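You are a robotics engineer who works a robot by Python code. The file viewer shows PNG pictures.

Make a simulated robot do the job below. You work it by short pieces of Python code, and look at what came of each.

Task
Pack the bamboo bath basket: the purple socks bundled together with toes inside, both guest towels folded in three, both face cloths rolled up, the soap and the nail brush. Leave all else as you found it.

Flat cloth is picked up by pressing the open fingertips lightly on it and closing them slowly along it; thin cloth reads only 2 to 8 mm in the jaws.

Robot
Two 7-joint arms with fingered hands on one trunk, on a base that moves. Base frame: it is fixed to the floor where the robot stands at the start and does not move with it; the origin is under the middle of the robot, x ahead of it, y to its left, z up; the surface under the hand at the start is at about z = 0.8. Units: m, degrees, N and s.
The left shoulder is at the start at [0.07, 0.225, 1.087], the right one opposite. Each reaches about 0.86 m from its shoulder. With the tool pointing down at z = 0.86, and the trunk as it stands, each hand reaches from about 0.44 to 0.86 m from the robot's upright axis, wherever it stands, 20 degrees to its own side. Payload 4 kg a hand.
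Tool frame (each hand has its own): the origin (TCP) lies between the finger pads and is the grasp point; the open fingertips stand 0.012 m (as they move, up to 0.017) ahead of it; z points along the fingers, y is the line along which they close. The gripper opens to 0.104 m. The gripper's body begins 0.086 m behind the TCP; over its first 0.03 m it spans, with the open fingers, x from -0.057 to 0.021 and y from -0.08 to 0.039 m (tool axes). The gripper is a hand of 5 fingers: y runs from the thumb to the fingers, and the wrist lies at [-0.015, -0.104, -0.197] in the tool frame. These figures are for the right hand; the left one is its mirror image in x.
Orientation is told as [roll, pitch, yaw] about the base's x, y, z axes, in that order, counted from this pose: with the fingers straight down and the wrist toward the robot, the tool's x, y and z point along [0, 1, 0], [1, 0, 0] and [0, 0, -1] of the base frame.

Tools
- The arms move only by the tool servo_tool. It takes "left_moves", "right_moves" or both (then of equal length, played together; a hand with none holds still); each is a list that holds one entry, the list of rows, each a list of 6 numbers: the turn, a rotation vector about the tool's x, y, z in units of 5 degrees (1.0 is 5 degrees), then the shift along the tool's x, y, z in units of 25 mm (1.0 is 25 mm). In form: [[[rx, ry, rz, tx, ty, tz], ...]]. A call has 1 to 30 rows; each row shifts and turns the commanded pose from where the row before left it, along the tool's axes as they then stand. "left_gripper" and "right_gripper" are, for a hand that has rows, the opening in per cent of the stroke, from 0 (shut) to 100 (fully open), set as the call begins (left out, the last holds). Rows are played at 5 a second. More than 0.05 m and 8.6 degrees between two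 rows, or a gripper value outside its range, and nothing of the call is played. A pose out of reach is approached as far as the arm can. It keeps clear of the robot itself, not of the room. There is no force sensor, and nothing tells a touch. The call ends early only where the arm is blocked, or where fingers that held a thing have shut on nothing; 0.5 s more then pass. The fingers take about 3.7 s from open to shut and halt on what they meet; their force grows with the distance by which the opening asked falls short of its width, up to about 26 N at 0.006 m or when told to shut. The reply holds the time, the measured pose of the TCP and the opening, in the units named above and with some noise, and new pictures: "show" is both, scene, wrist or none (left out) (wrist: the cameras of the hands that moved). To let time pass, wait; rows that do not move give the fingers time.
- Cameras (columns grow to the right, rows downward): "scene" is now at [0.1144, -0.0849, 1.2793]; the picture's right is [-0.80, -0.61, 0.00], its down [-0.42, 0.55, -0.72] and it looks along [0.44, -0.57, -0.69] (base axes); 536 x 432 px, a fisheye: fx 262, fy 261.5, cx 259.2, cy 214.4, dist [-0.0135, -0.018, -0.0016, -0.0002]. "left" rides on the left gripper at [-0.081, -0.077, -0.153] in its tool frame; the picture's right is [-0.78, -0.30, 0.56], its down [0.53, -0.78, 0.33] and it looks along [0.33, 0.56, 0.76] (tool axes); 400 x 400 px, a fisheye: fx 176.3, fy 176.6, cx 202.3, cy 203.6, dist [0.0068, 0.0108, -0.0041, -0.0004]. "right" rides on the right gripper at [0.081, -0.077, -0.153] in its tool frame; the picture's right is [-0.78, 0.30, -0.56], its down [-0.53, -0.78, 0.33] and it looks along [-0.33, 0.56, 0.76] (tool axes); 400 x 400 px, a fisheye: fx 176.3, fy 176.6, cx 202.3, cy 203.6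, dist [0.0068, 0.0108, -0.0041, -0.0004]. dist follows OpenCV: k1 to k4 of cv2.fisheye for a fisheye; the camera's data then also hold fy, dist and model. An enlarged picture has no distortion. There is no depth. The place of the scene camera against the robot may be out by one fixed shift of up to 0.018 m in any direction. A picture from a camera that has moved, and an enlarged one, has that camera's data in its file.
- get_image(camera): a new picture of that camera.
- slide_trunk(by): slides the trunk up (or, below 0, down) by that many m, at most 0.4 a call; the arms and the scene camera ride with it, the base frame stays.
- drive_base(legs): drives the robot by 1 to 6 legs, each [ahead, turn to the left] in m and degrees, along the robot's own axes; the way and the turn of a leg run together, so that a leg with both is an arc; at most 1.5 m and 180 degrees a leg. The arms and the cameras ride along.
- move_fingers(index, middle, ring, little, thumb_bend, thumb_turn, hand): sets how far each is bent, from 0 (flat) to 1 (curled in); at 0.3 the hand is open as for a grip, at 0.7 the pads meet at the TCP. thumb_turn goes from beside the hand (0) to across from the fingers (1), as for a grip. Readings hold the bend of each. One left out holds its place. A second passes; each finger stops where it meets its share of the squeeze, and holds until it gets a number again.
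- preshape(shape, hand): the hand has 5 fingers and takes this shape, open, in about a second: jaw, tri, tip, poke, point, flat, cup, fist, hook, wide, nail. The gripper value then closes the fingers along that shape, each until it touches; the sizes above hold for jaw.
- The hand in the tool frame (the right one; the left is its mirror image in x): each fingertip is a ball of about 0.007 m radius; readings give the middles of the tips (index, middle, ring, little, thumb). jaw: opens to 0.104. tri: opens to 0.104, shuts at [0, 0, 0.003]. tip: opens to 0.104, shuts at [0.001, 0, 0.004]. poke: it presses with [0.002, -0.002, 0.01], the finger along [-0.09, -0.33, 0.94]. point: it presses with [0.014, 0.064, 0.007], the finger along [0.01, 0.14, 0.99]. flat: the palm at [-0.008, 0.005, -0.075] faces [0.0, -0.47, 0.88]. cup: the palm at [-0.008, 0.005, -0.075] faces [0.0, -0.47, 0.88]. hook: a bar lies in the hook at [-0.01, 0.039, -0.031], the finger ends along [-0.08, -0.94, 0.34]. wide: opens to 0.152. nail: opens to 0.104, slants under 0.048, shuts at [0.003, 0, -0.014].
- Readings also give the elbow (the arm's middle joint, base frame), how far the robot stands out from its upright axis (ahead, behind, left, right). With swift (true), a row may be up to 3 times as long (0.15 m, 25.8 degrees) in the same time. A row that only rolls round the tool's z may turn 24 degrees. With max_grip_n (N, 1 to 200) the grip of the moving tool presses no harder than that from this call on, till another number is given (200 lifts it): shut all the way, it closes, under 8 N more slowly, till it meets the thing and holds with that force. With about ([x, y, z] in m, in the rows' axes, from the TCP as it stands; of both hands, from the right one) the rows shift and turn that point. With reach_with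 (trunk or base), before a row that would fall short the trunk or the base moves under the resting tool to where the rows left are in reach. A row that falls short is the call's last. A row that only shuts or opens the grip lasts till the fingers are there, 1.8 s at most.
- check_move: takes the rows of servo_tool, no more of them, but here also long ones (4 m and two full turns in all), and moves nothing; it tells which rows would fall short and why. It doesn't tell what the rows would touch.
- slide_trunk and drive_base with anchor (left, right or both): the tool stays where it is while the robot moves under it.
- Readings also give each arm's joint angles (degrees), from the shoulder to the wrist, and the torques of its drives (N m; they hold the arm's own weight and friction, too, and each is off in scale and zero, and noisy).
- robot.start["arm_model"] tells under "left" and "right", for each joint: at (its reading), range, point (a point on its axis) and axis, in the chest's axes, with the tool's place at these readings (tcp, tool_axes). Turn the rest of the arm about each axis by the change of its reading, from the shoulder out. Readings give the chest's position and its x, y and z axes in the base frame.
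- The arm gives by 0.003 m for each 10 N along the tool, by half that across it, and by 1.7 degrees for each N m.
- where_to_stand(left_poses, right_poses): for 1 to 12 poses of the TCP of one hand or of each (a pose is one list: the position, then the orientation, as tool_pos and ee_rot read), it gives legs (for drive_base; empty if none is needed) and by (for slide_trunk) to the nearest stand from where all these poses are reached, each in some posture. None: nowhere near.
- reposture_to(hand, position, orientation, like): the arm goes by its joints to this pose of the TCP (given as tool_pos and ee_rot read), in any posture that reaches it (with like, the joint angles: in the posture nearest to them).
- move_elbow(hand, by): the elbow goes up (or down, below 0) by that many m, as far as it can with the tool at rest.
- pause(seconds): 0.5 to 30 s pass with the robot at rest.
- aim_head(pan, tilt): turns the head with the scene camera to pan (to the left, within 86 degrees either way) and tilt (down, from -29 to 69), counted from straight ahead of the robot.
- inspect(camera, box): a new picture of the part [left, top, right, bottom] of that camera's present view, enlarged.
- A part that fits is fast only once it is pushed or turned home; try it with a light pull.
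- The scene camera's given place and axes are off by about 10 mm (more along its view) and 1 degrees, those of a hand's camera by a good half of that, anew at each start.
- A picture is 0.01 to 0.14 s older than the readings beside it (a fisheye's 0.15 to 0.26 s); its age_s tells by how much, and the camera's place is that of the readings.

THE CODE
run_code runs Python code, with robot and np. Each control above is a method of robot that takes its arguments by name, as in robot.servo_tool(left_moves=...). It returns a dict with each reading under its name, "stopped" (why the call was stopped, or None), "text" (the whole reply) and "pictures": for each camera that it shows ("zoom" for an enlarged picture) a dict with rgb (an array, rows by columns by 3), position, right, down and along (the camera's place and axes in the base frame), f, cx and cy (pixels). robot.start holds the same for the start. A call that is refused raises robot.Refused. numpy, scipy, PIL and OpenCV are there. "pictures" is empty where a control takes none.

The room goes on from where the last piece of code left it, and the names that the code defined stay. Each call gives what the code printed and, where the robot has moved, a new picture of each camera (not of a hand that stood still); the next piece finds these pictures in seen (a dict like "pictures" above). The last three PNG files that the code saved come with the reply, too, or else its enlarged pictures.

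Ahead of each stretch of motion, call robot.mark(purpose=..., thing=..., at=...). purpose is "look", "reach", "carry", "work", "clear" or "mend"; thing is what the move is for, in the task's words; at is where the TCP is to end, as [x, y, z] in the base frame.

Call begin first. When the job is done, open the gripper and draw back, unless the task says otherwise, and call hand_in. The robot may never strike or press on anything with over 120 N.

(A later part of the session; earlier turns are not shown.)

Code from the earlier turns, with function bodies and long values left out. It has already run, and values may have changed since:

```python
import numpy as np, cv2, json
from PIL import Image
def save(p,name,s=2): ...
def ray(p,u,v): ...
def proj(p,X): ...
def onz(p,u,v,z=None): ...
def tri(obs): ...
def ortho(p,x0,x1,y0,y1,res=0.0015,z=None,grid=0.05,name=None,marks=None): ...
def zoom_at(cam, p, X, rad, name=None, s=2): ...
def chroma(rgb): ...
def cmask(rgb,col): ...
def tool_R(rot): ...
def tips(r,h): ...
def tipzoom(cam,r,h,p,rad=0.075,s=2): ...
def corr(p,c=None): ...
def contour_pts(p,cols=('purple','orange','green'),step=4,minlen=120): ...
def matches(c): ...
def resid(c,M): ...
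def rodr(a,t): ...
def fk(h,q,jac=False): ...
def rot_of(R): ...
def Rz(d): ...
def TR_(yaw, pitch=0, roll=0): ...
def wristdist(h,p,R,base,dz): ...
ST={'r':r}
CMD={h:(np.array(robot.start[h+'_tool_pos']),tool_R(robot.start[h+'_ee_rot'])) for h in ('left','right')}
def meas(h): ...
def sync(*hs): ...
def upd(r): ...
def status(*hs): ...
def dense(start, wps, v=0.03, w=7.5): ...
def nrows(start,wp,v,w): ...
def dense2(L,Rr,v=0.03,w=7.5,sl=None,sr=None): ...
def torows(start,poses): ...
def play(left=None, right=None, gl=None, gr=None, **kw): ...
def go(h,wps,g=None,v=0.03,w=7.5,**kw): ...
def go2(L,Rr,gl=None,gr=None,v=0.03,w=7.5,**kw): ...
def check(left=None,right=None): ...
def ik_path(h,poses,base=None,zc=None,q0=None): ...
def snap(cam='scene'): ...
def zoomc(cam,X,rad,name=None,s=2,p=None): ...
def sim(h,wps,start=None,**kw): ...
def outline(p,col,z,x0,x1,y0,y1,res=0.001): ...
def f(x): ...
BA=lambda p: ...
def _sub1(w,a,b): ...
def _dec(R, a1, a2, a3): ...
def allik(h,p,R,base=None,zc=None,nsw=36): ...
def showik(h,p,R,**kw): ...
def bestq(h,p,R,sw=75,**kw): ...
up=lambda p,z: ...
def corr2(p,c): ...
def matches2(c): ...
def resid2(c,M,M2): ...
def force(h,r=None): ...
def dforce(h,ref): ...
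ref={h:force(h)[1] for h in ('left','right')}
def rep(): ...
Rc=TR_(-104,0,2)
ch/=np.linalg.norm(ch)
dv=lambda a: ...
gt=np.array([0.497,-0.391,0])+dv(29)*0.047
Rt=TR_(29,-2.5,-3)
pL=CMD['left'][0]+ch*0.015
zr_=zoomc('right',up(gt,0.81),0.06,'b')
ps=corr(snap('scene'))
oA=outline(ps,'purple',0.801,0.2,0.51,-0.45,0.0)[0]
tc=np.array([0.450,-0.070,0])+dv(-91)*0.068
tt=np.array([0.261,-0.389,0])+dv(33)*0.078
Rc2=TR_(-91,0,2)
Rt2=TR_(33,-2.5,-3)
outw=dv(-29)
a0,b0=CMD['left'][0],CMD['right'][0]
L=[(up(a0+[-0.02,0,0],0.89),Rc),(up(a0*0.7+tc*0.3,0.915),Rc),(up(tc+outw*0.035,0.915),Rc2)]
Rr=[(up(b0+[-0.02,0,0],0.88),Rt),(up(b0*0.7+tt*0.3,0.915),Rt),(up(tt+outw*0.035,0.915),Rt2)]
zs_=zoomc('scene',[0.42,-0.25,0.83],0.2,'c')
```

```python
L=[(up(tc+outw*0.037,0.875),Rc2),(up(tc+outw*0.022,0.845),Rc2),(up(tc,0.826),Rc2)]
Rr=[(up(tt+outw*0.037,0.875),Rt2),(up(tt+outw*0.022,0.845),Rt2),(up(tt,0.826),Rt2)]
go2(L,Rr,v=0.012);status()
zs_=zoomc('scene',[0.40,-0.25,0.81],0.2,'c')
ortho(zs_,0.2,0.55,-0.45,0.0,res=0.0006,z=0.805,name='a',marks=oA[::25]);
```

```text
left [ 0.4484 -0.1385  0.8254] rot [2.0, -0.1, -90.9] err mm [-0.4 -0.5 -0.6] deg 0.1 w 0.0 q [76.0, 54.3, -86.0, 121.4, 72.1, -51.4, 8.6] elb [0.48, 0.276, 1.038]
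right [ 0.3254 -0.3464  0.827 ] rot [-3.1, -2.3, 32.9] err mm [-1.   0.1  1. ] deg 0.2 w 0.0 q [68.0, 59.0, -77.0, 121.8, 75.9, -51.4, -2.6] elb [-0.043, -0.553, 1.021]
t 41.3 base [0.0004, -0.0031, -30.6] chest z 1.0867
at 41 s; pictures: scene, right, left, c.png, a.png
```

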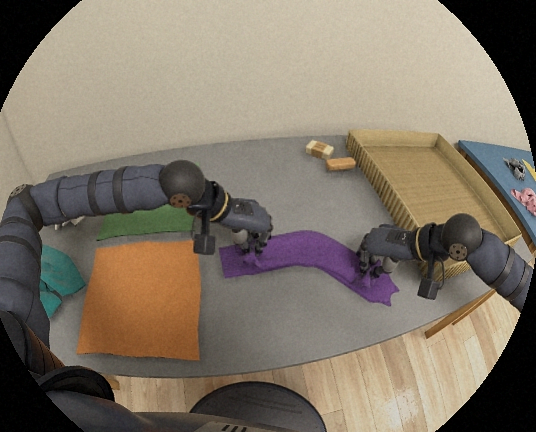

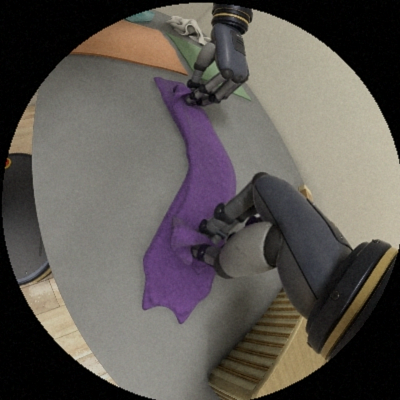

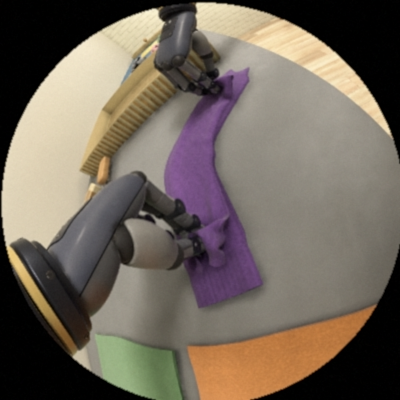

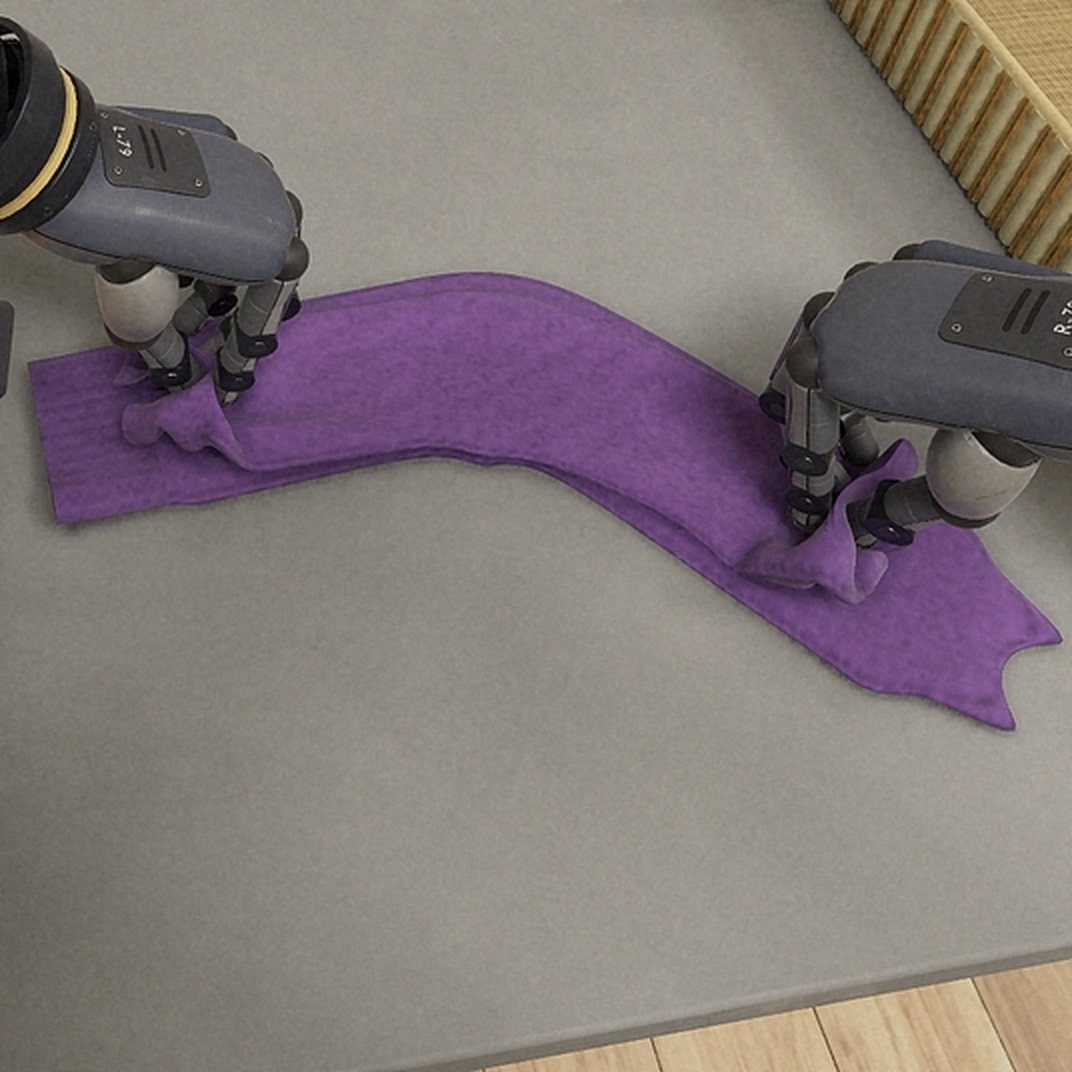

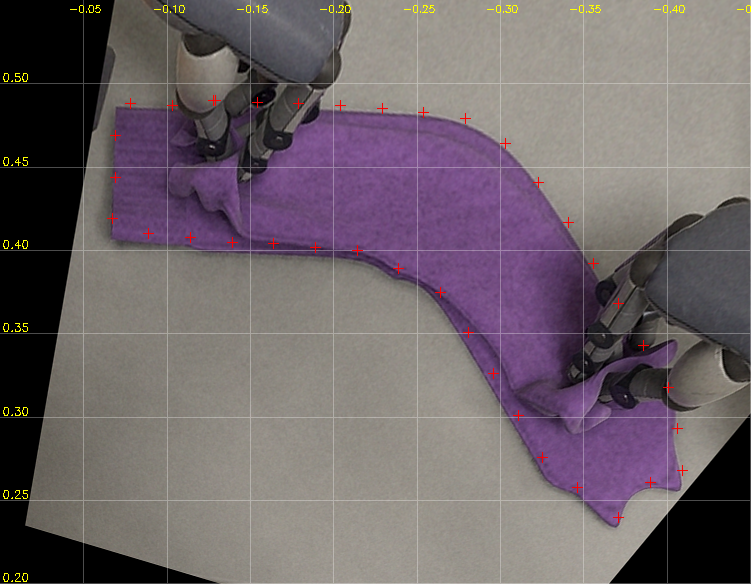

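```python
robot.mark(purpose='clear',thing='purple socks',at=[0.45,-0.09,0.88])
ec=-dv(-91);et=-dv(33)
go2([(up(tc+ec*0.028,0.823),Rc2,10),(up(tc+ec*0.036,0.84),Rc2,2),(up(tc+ec*0.05,0.88),Rc2,2)],[(up(tt+et*0.028,0.823),Rt2,10),(up(tt+et*0.036,0.84),Rt2,2),(up(tt+et*0.04,0.87),Rt2,2)],gl=0.06,gr=0.06);status()
zs_=zoomc('scene',[0.38,-0.25,0.81],0.22,'c')
zr_=zoomc('right',[0.29,-0.37,0.81],0.07,'b')
zl_=zoomc('left',[0.45,-0.11,0.81],0.07,'a')
```

```text
left [ 0.4496 -0.0875  0.8791] rot [2.0, -0.1, -90.9] err mm [-0.1  0.5 -0.9] deg 0.1 w 0.0581 q [81.4, 64.7, -82.4, 127.8, 83.3, -55.1, 2.9] elb [0.458, 0.327, 1.066]
right [ 0.2925 -0.3679  0.8715] rot [-3.0, -2.3, 32.9] err mm [-0.4  0.4  1.5] deg 0.2 w 0.0597 q [70.9, 66.9, -72.6, 126.0, 85.5, -54.8, -7.2] elb [-0.084, -0.556, 1.045]
t 44.5 base [0.0004, -0.0031, -30.6] chest z 1.0871
at 45 s; pictures: scene, right, left, c.png, b.png, a.png
```

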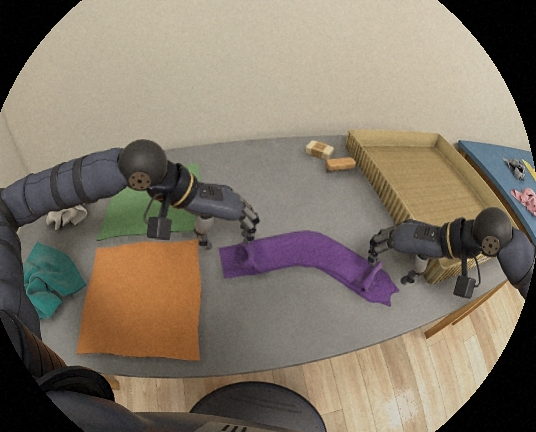

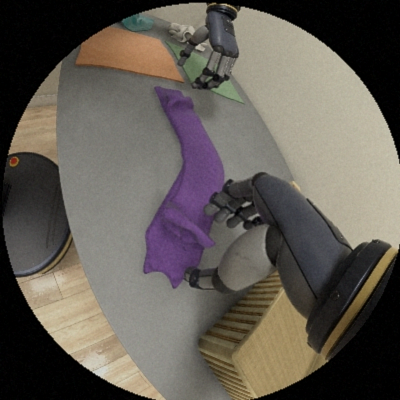

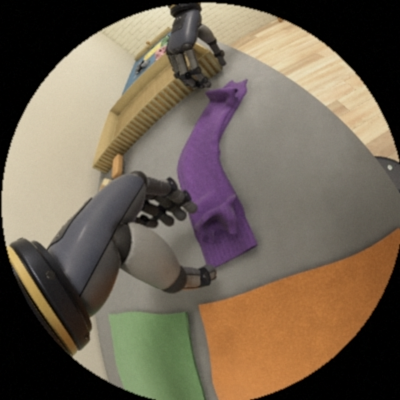

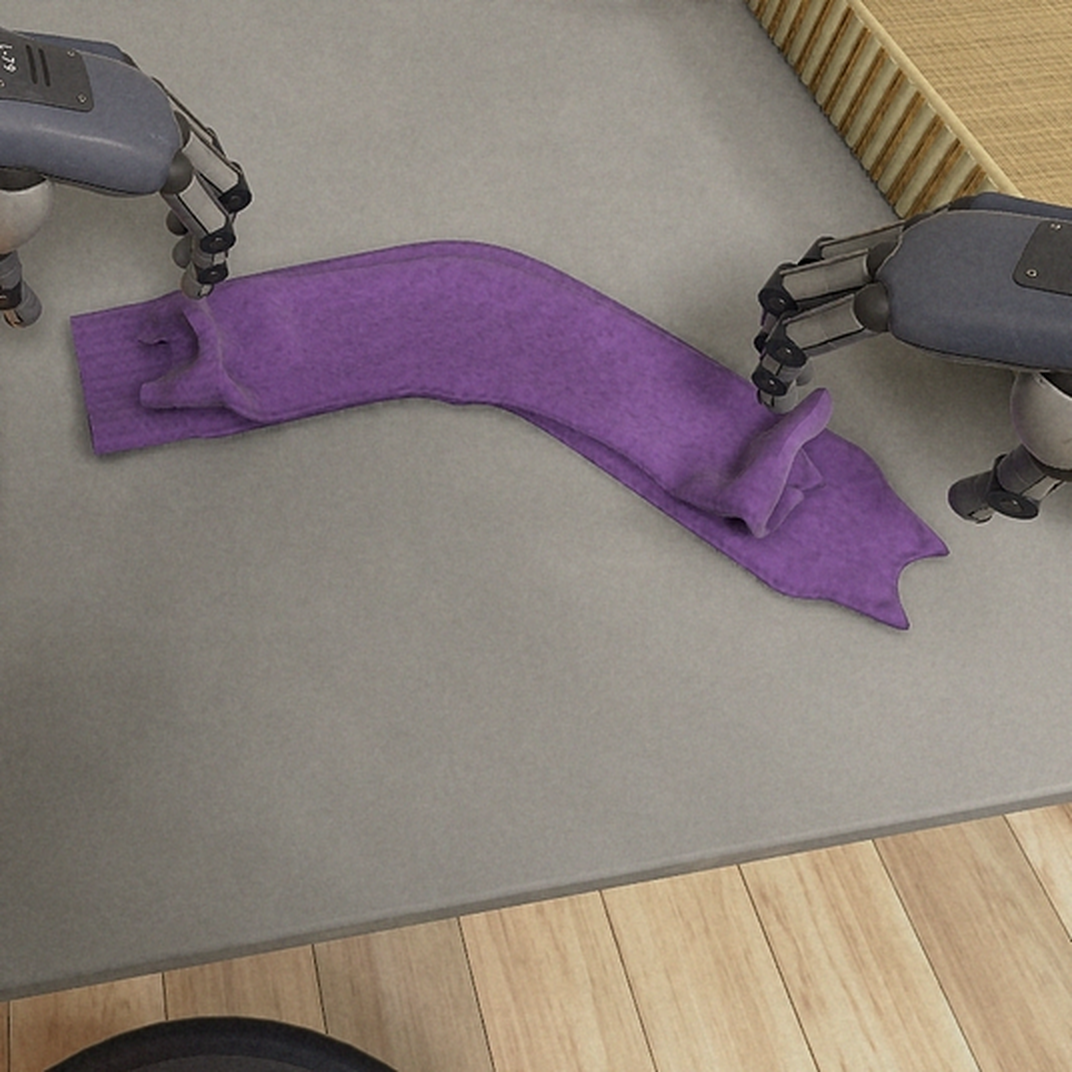

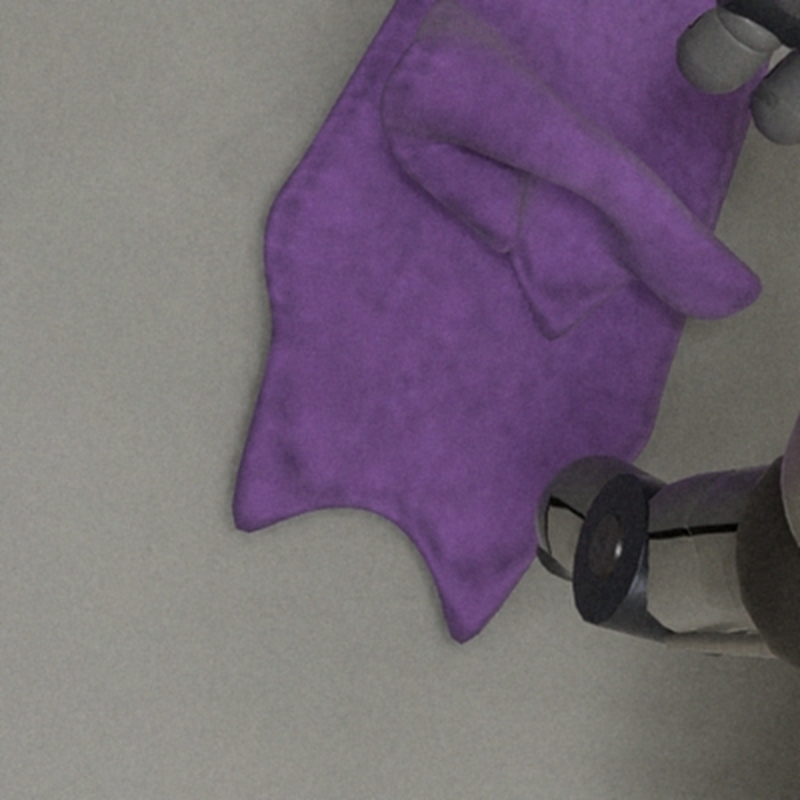

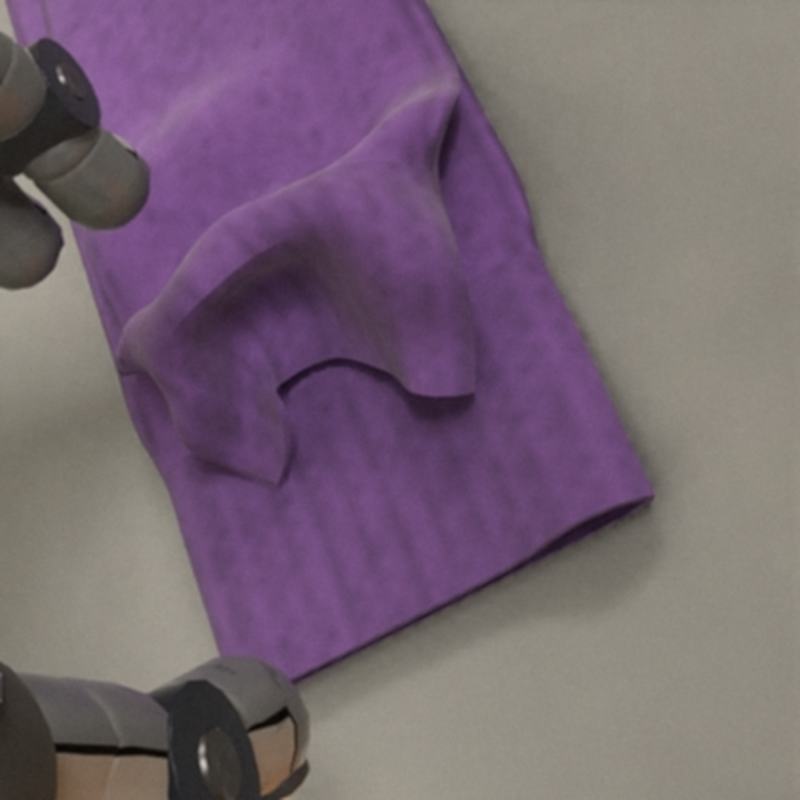

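```python
ps=snap('scene')
z1=zoomc('scene',[0.30,-0.36,0.81],0.08,p=ps);z2=zoomc('right',[0.30,-0.36,0.81],0.09);z3=zoomc('left',[0.30,-0.36,0.81],0.09,'c')
ortho(z1,0.22,0.40,-0.45,-0.27,res=0.0003,z=0.803,grid=0.02,name='a');ortho(z2,0.22,0.40,-0.45,-0.27,res=0.0003,z=0.803,grid=0.02,name='b');
```

```text
at 45 s; pictures: c.png, a.png, b.png
```

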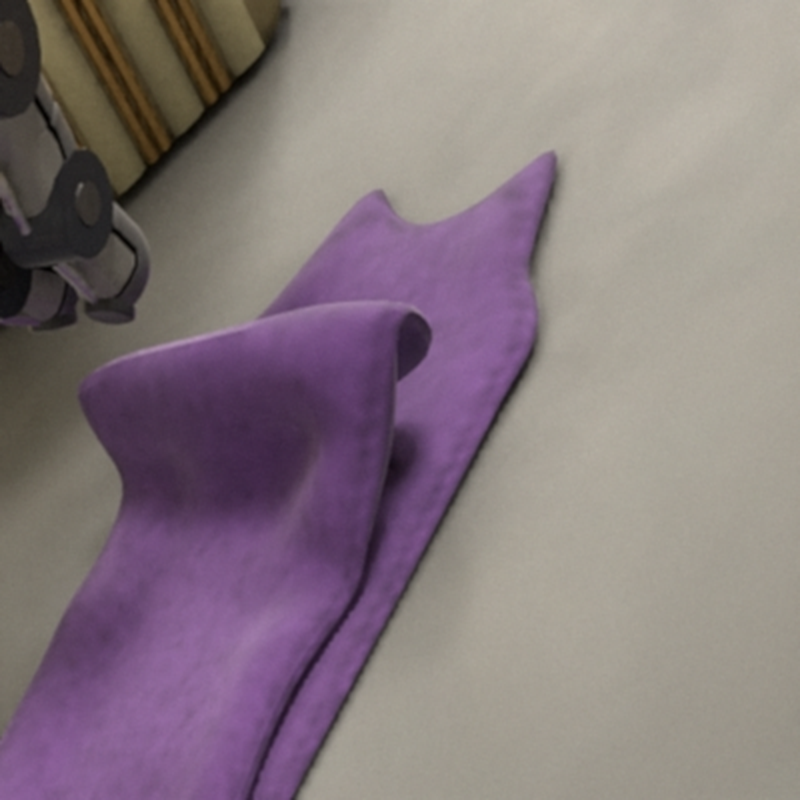

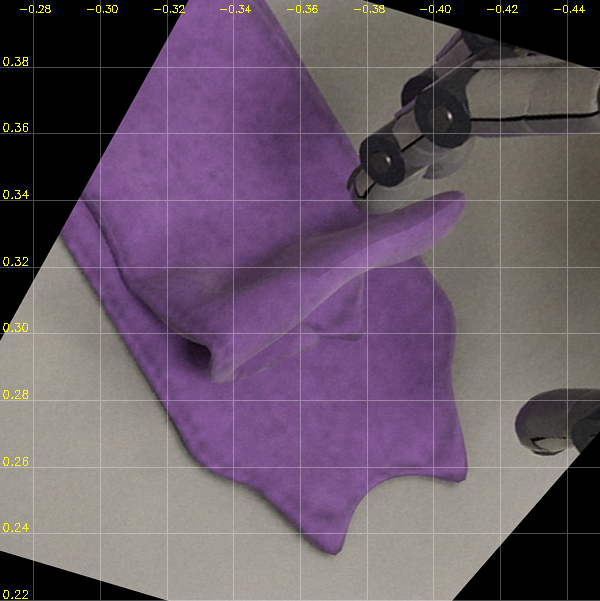

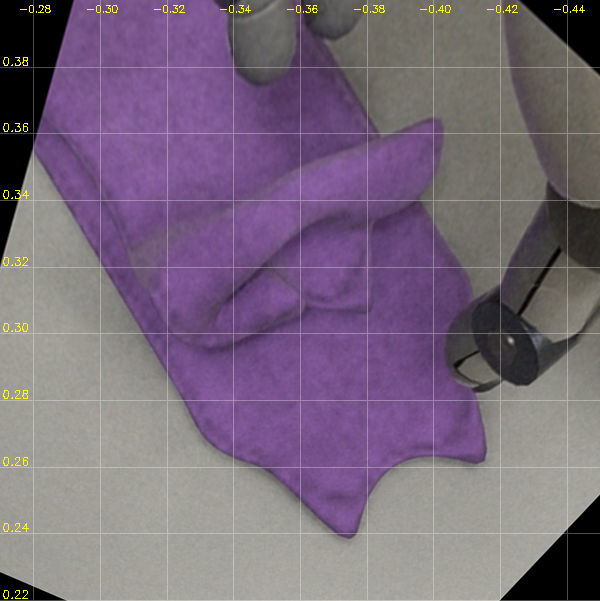

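```python
d1=dv(32);n0=np.array([0.260,-0.389,0]);g1=n0+d1*0.054;R1=TR_(32,-4,-3)
check(None,[(up(g1,0.812),R1),(up(g1+d1*0.02,0.835),TR_(32,30,-3)),(up(g1+d1*0.04,0.835),TR_(32,60,-3))])
robot.mark(purpose='reach',thing='toes of both purple socks',at=[*g1[:2],0.811])
pL=CMD['left'][0]+[0.01,0.04,0.03]
go2([(pL,Rc2,4),(pL,Rc2,4),(pL,Rc2,3)],[(up(g1,0.86),R1,4),(up(g1,0.82),R1,4),(up(g1,0.811),R1,3)],gr=0.072);ref['right']=ref['right'];status('right');print(tips(ST['r'],'right'))
robot.mark(purpose='work',thing='toes of both purple socks (gather)',at=[*g1[:2],0.811])
go('right',[(up(g1,0.811),R1,15)],g=0);status('right');print(ST['r']['right_fingertips'])
zr_=zoomc('right',up(g1,0.82),0.07,'b');zs_=zoomc('scene',up(g1,0.82),0.09,'c')
```

```text
every row is in reach
right fingertips at the last pose, as now bent (base frame): [[0.349, -0.326, 0.802], [0.359, -0.34, 0.802], [0.371, -0.351, 0.805], [0.389, -0.358, 0.809], [0.322, -0.35, 0.867]]
right [ 0.3066 -0.3598  0.8149] rot [-2.9, -3.9, 31.9] err mm [0.8 0.6 3.9] deg 0.2 w 0.0706 q [63.7, 64.1, -75.8, 123.3, 76.2, -47.1, -5.7] elb [-0.074, -0.553, 1.02]
t 46.9 base [0.0004, -0.0031, -30.6] chest z 1.0873
[[ 0.3404 -0.3321  0.8133]
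 [ 0.3485 -0.3467  0.8151]
 [ 0.3567 -0.361   0.8193]
 [ 0.3658 -0.3715  0.8323]
 [ 0.2692 -0.3837  0.8086]]
right [ 0.3067 -0.3594  0.8148] rot [-3.1, -4.1, 32.0] err mm [0.9 1.  3.8] deg 0.1 w 0.0 q [63.5, 64.2, -75.7, 123.4, 76.0, -46.9, -5.7] elb [-0.075, -0.552, 1.02]
t 53.1 base [0.0004, -0.0031, -30.6] chest z 1.0871
[[0.0057, 0.0046, 0.0032], [-0.0118, 0.0021, 0.0053], [-0.0271, 0.0, 0.0004], [-0.0427, 0.0006, -0.0121], [0.0018, -0.0131, 0.0035]]
at 53 s; pictures: scene, right, left, b.png, c.png
```

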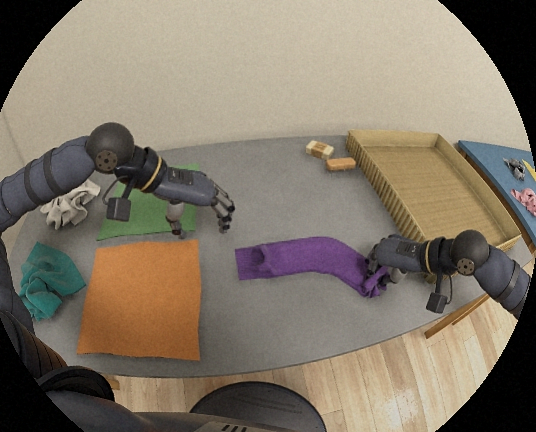

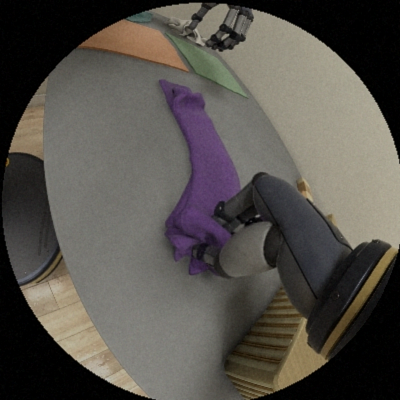

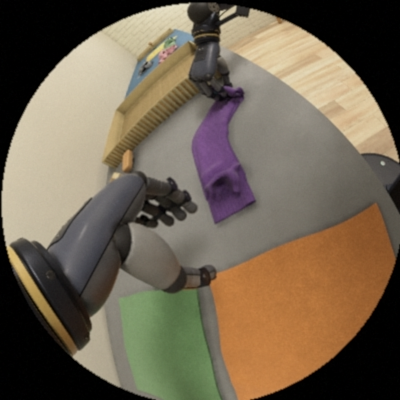

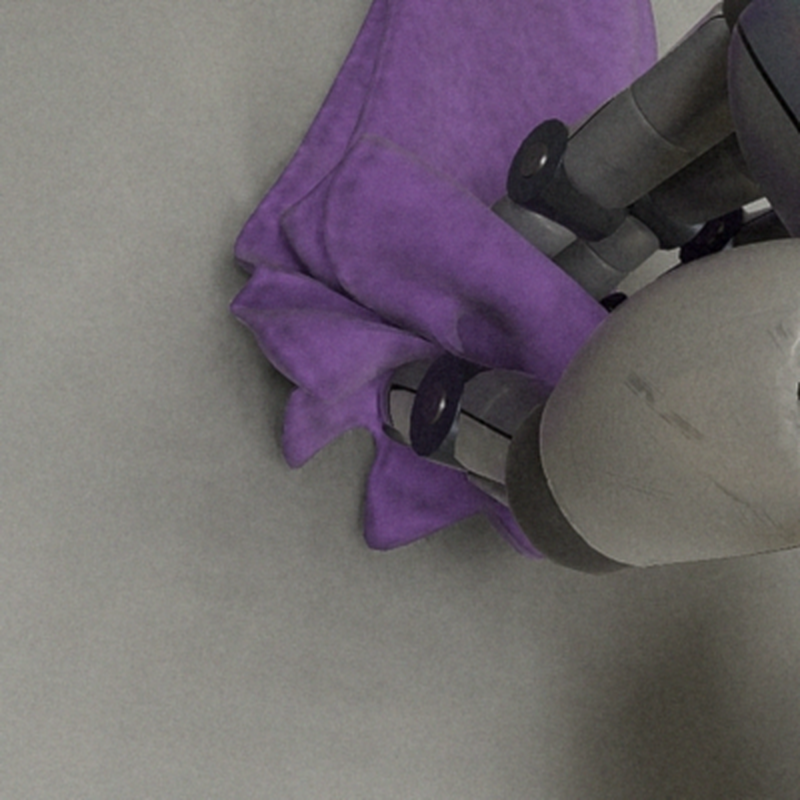

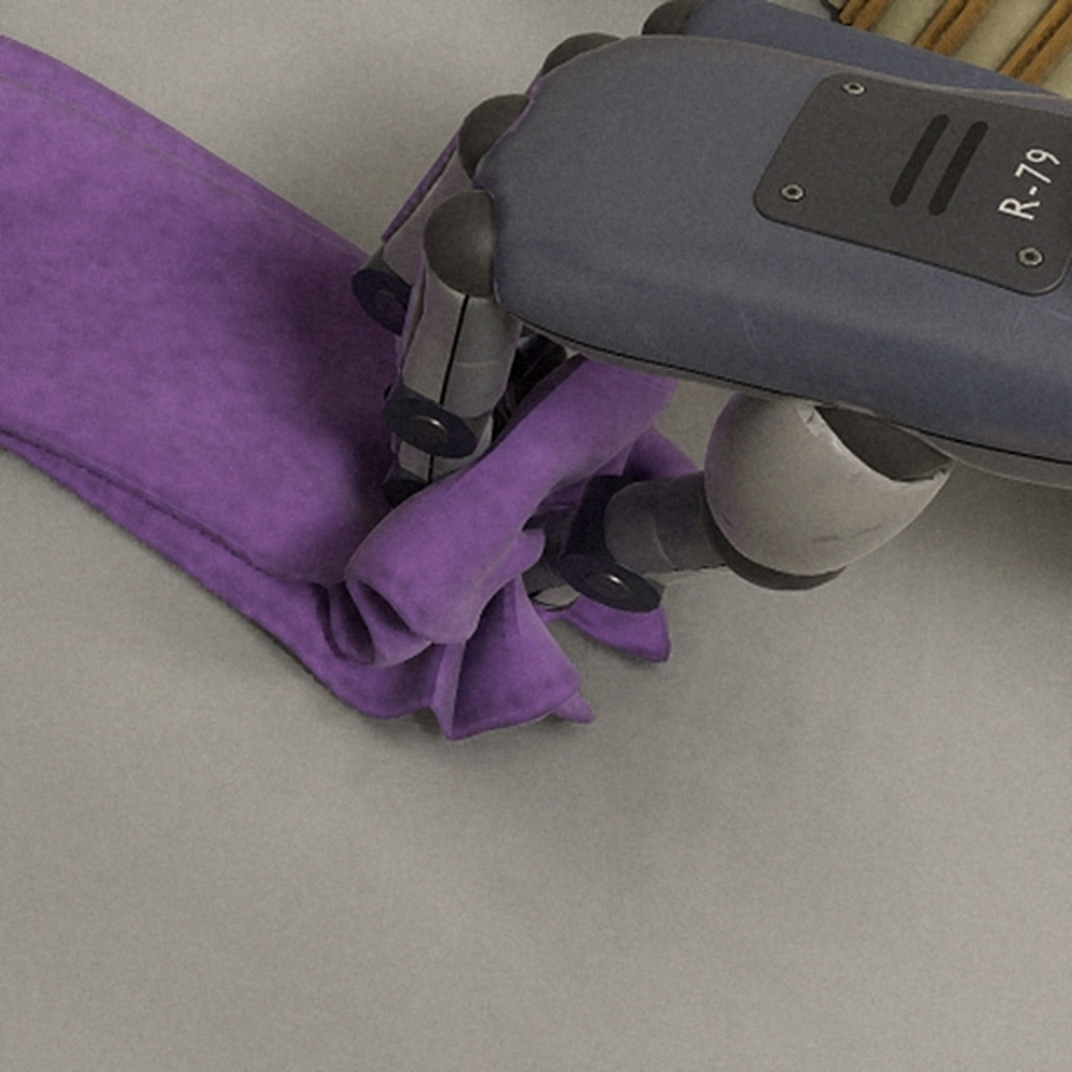

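```python
robot.mark(purpose='work',thing='purple socks (roll from the toes)',at=[*(g1+d1*0.05)[:2],0.83])
go('right',[(up(g1+d1*0.005,0.84),TR_(32,12,-3),3),(up(g1+d1*0.03,0.848),TR_(32,40,-3),4),(up(g1+d1*0.05,0.832),TR_(32,62,-3),4)]);status('right')
zr_=zoomc('right',CMD['right'][0],0.07,'b');zs_=zoomc('scene',CMD['right'][0],0.09,'c')
```

```text
right [ 0.3488 -0.3332  0.8331] rot [-2.8, 61.9, 32.1] err mm [0.6 0.7 1.1] deg 0.2 w 0.0 q [89.4, 12.0, -101.3, 79.6, 91.3, -103.7, 2.6] elb [0.202, -0.438, 1.079]
t 55.8 base [0.0004, -0.0031, -30.6] chest z 1.0859
at 56 s; pictures: scene, right, b.png, c.png
```

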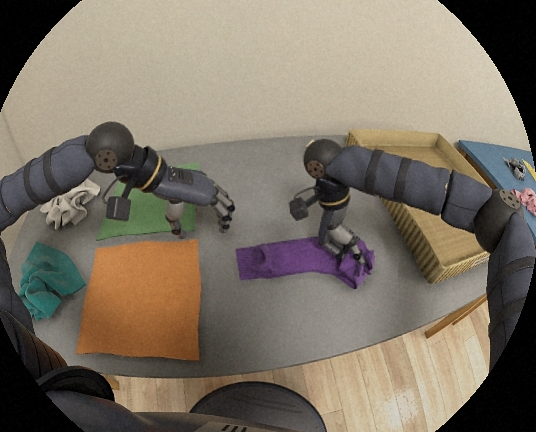

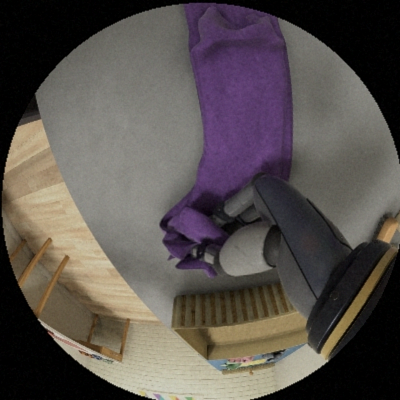

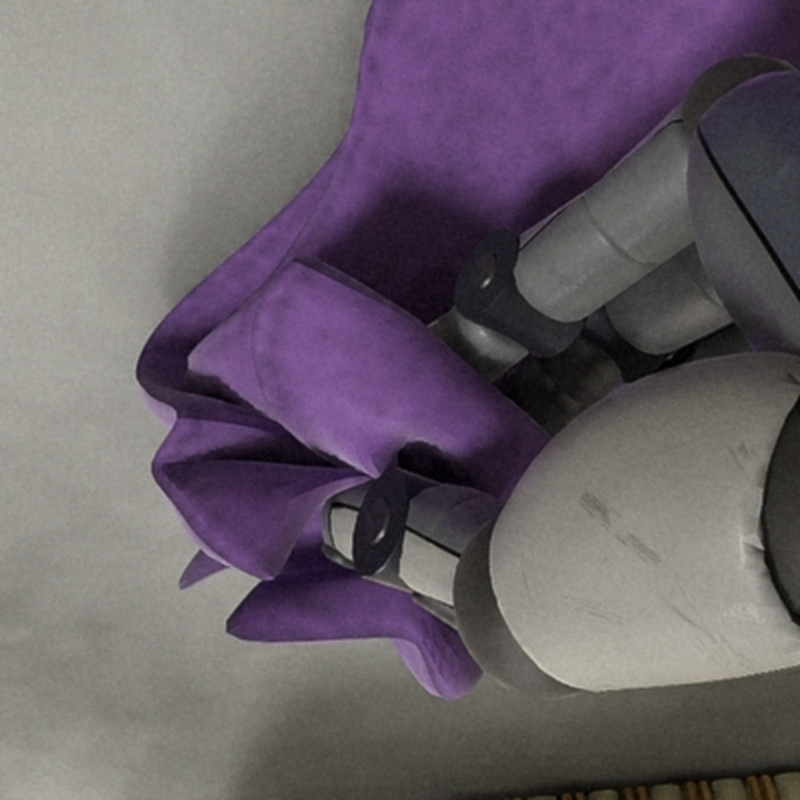

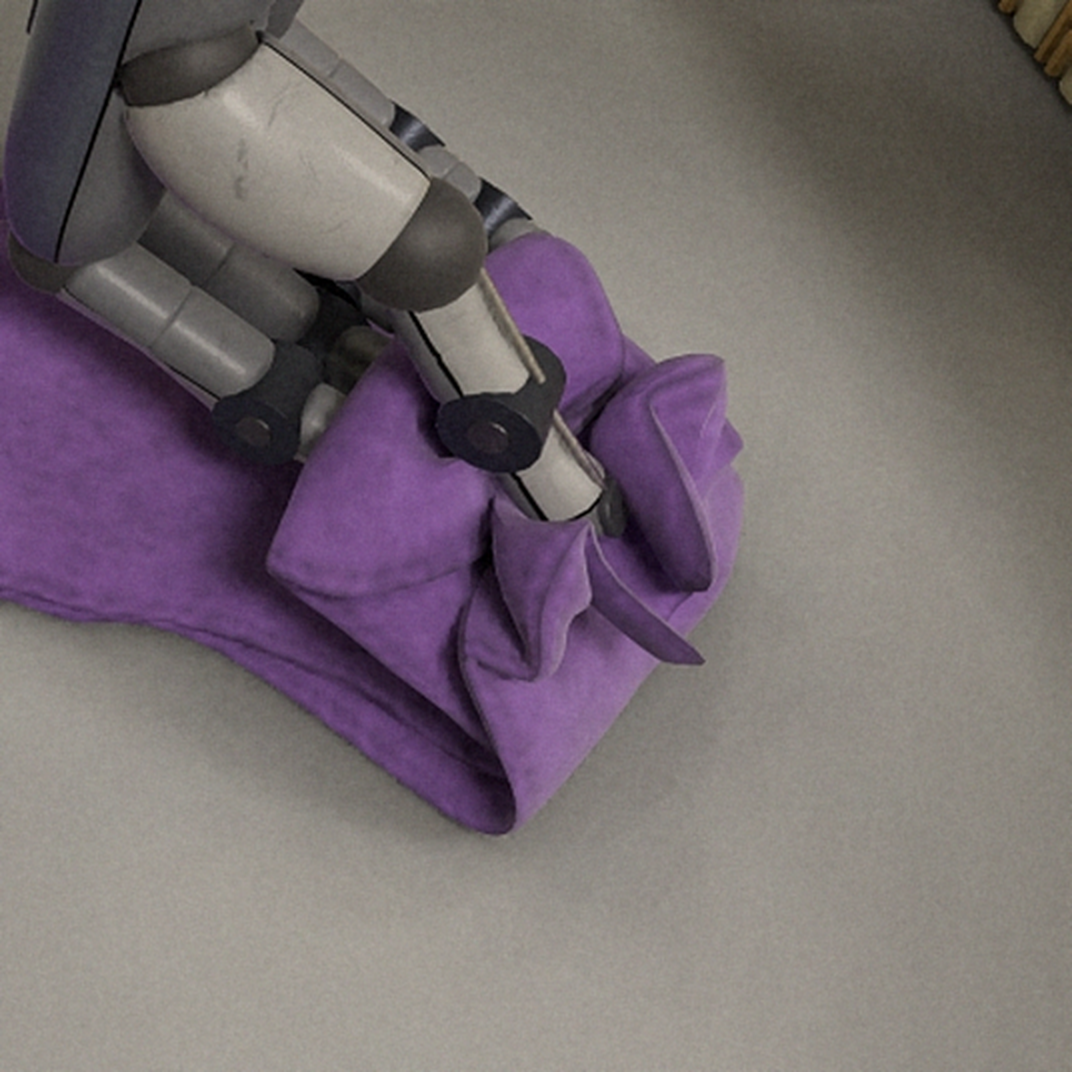

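```python
p1=g1+d1*0.068
go('right',[(up(p1,0.829),TR_(32,60,-3),2)])
go('right',[(up(p1+d1*0.008,0.838),TR_(32,52,-3),4),(up(p1+d1*0.022,0.846),TR_(32,42,-3),3),(up(p1+d1*0.018,0.875),TR_(32,25,-3),3),(up(p1+d1*0.0,0.885),TR_(34,5,-3),3)],g=0.05);status('right')
zr_=zoomc('right',up(p1,0.815),0.08,'b');zs_=zoomc('scene',up(p1,0.815),0.09,'c');zl_=zoomc('left',up(p1,0.815),0.09,'a')
```

```text
right [ 0.3647 -0.3235  0.8856] rot [-3.1, 4.9, 34.1] err mm [1.2 0.8 0.6] deg 0.2 w 0.0503 q [83.5, 46.9, -81.2, 115.0, 83.0, -63.5, 2.7] elb [0.036, -0.547, 1.063]
t 60.2 base [0.0004, -0.0031, -30.6] chest z 1.0869
at 60 s; pictures: scene, right, b.png, c.png, a.png
```

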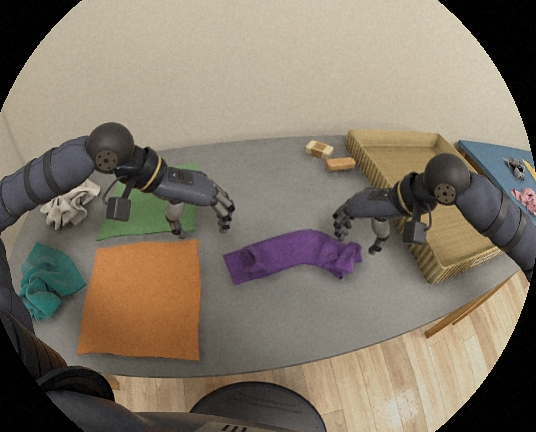

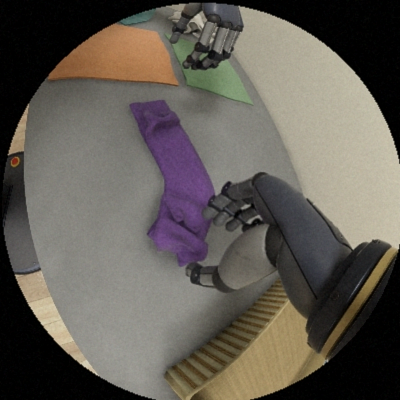

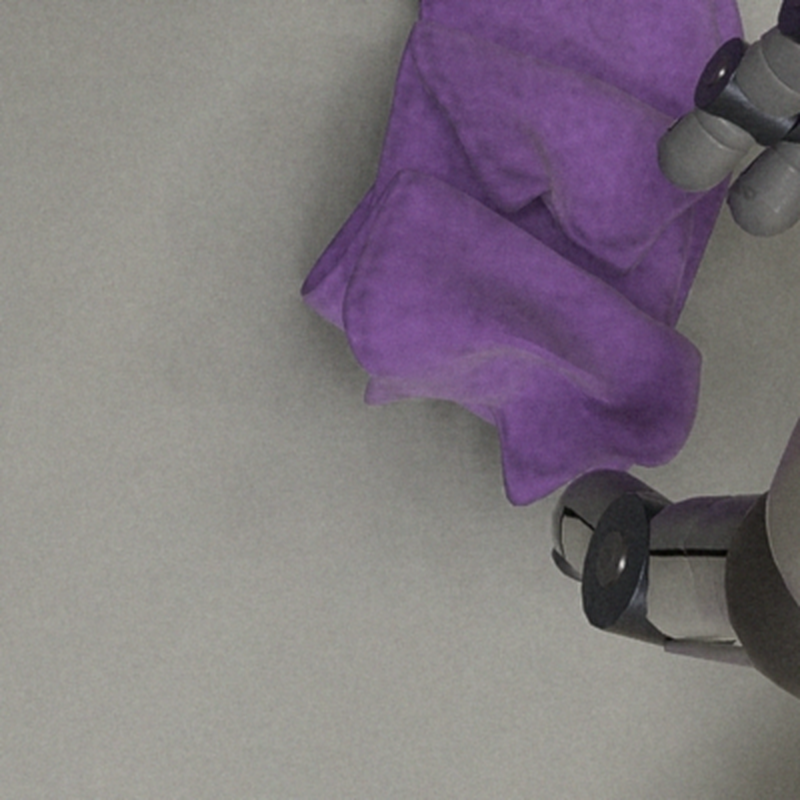

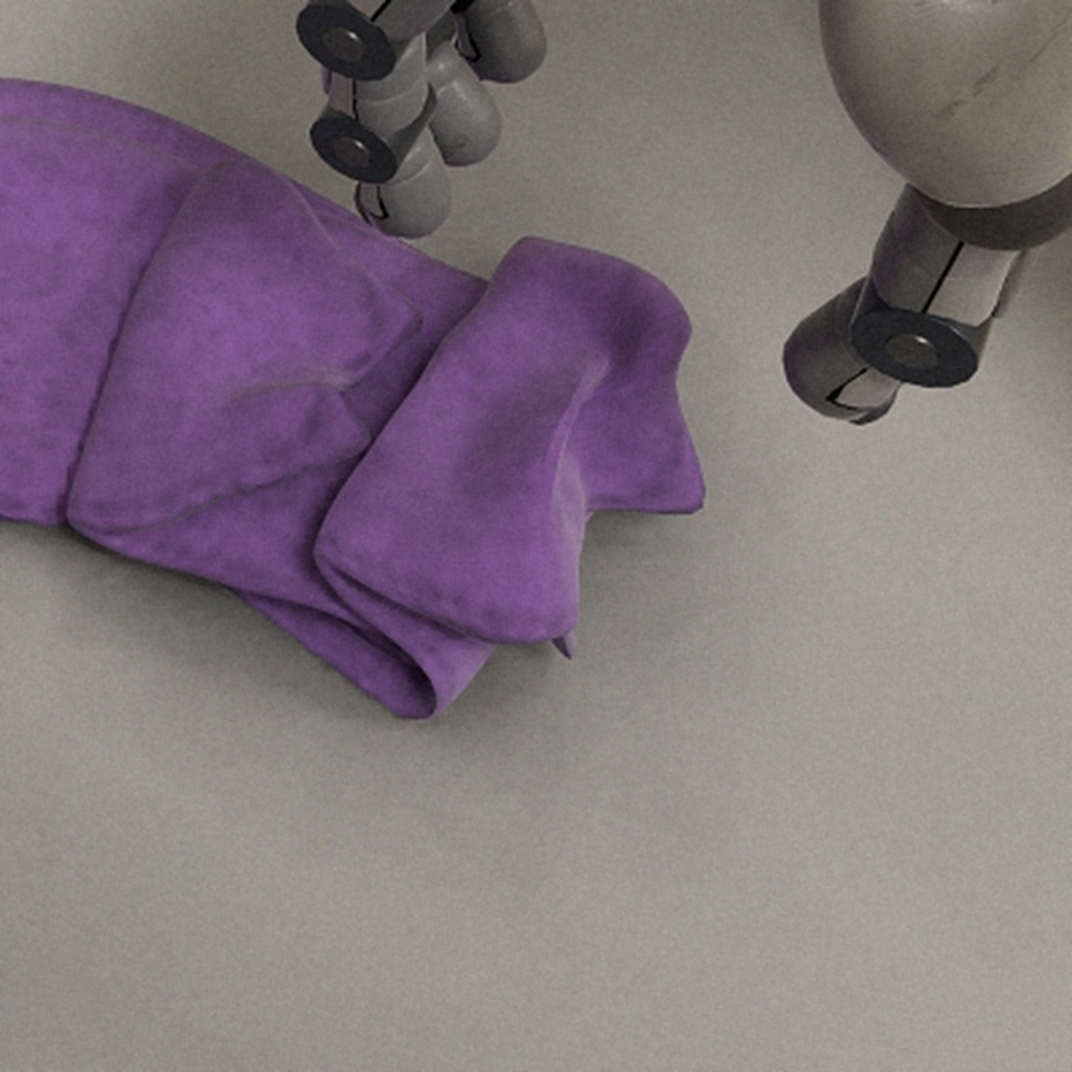

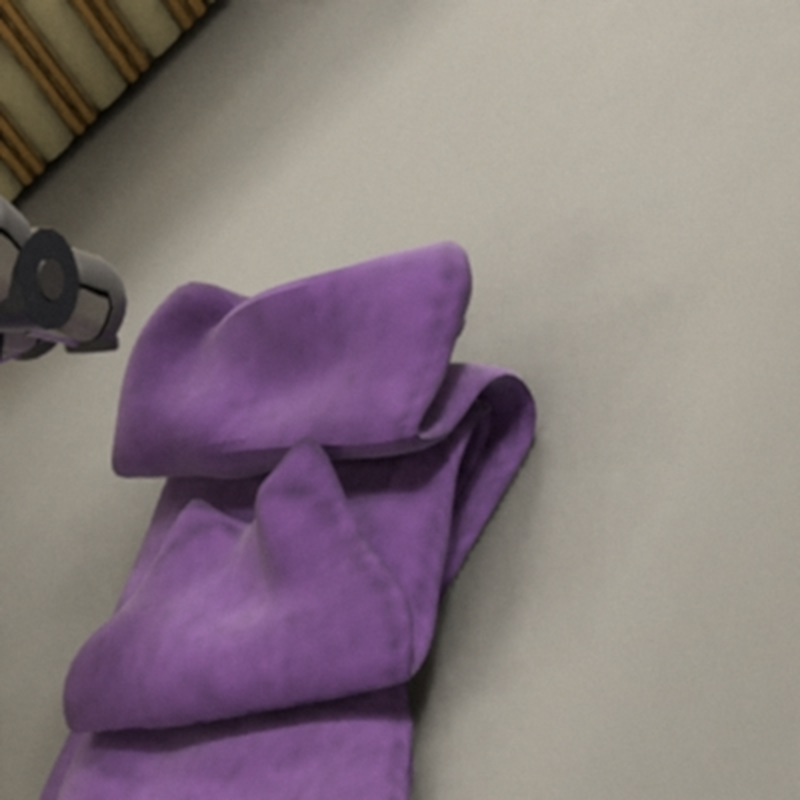

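```python
import time
def views3(X,rad,z,cams=('scene','right','left'),res=None,grid=0.02,name='a',marks=None,zr=None):
    ims=[];res=res or rad*2/560
    for cam in cams:
        try:
            q=zoomc(cam,[X[0],X[1],z],zr or rad*1.0);V[cam]=q
            ortho(q,X[0]-rad,X[0]+rad,X[1]-rad,X[1]+rad,res=res,z=z,grid=grid,name='_t',marks=marks);ims.append(np.array(Image.open('_t.png')))
        except Exception as e: print(cam,e)
    import os;os.remove('_t.png')
    Image.fromarray(np.hstack(ims)).save(name+'.png')
V={}
views3([0.39,-0.29],0.11,0.812,name='a')
ortho(corr(snap()),0.25,0.55,-0.42,-0.02,res=0.0006,z=0.805,name='b');
```

```text
at 60 s; pictures: a.png, b.png
```

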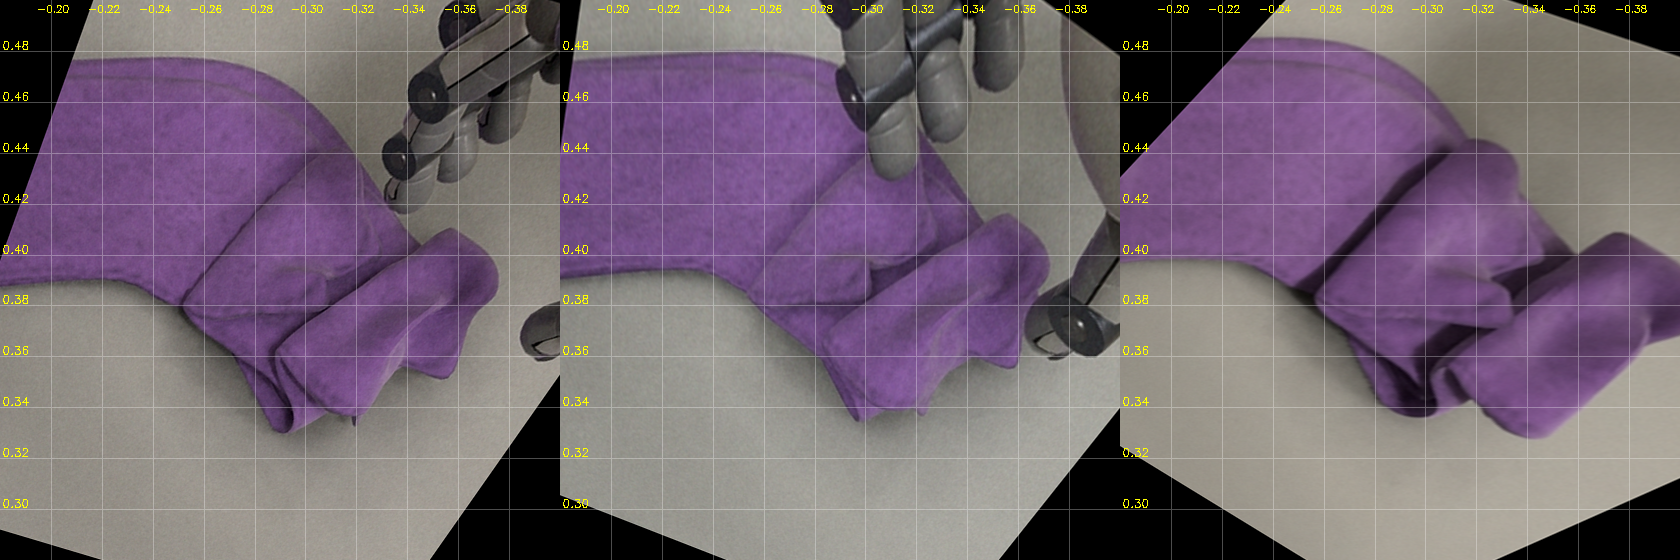

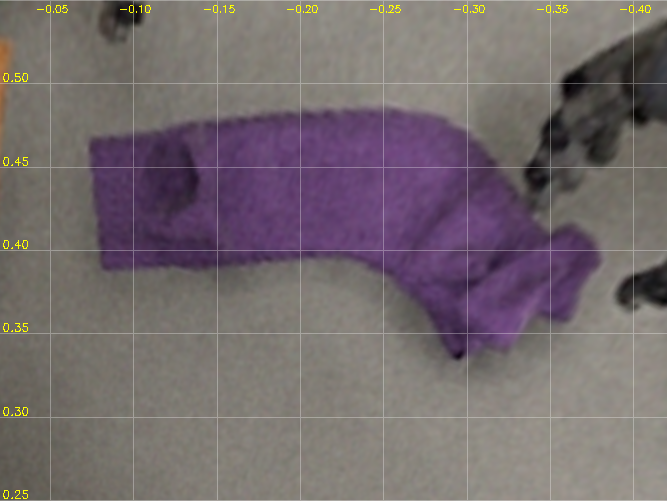

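```python
d2=dv(42);c2=np.array([0.360,-0.331,0]);g2=c2+d2*0.005;R2=TR_(42,-6,-3)
robot.mark(purpose='reach',thing='folded toes of the purple socks',at=[*g2[:2],0.813])
go('right',[(up(g2-d2*0.004,0.85),R2,4),(up(g2-d2*0.002,0.825),R2,3),(up(g2,0.8125),R2,3)],g=0.042);status('right');print(tips(ST['r'],'right'))
robot.mark(purpose='work',thing='purple socks (roll from the toes)',at=[*(g2+d2*0.012)[:2],0.813])
go('right',[(up(g2+d2*0.012,0.8125),R2,8),(up(g2+d2*0.012,0.8125),R2,2)],g=0);status('right');print(ST['r']['right_fingertips'])
def look(X,rad=0.08,cams=('scene','right','left'),name='a',sz=600):
    ims=[]
    for cam in cams:
        try:
            V[cam]=zoomc(cam,X,rad);ims.append(cv2.resize(V[cam]['rgb'],(sz,sz),interpolation=cv2.INTER_CUBIC))
        except Exception as e: print(cam,e)
    Image.fromarray(np.hstack(ims)).save(name+'.png')
look(up(g2+d2*0.02,0.815))
```

```text
right [ 0.3642 -0.3279  0.8153] rot [-3.0, -6.1, 42.1] err mm [ 0.5 -0.2  2.8] deg 0.1 w 0.0425 q [71.1, 52.7, -82.4, 112.9, 85.7, -45.1, -17.7] elb [-0.005, -0.549, 1.019]
t 62.6 base [0.0003, -0.0031, -30.6] chest z 1.0859
[[ 0.3816 -0.3041  0.8146]
 [ 0.3923 -0.317   0.8152]
 [ 0.4043 -0.3294  0.8181]
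 [ 0.4129 -0.3395  0.8323]
 [ 0.3428 -0.3476  0.8092]]
right [ 0.3742 -0.319   0.8164] rot [-3.2, -6.4, 42.1] err mm [1.6 0.6 3.9] deg 0.5 w 0.0 q [71.3, 50.5, -82.3, 112.1, 84.3, -45.1, -15.9] elb [0.007, -0.547, 1.016]
t 65.1 base [0.0003, -0.0031, -30.6] chest z 1.0858
[[0.0066, 0.0045, 0.0047], [-0.012, 0.0034, 0.0039], [-0.0278, 0.001, 0.0011], [-0.0426, 0.0024, -0.012], [0.0002, -0.0129, 0.003]]
at 67 s; pictures: scene, right, a.png
```

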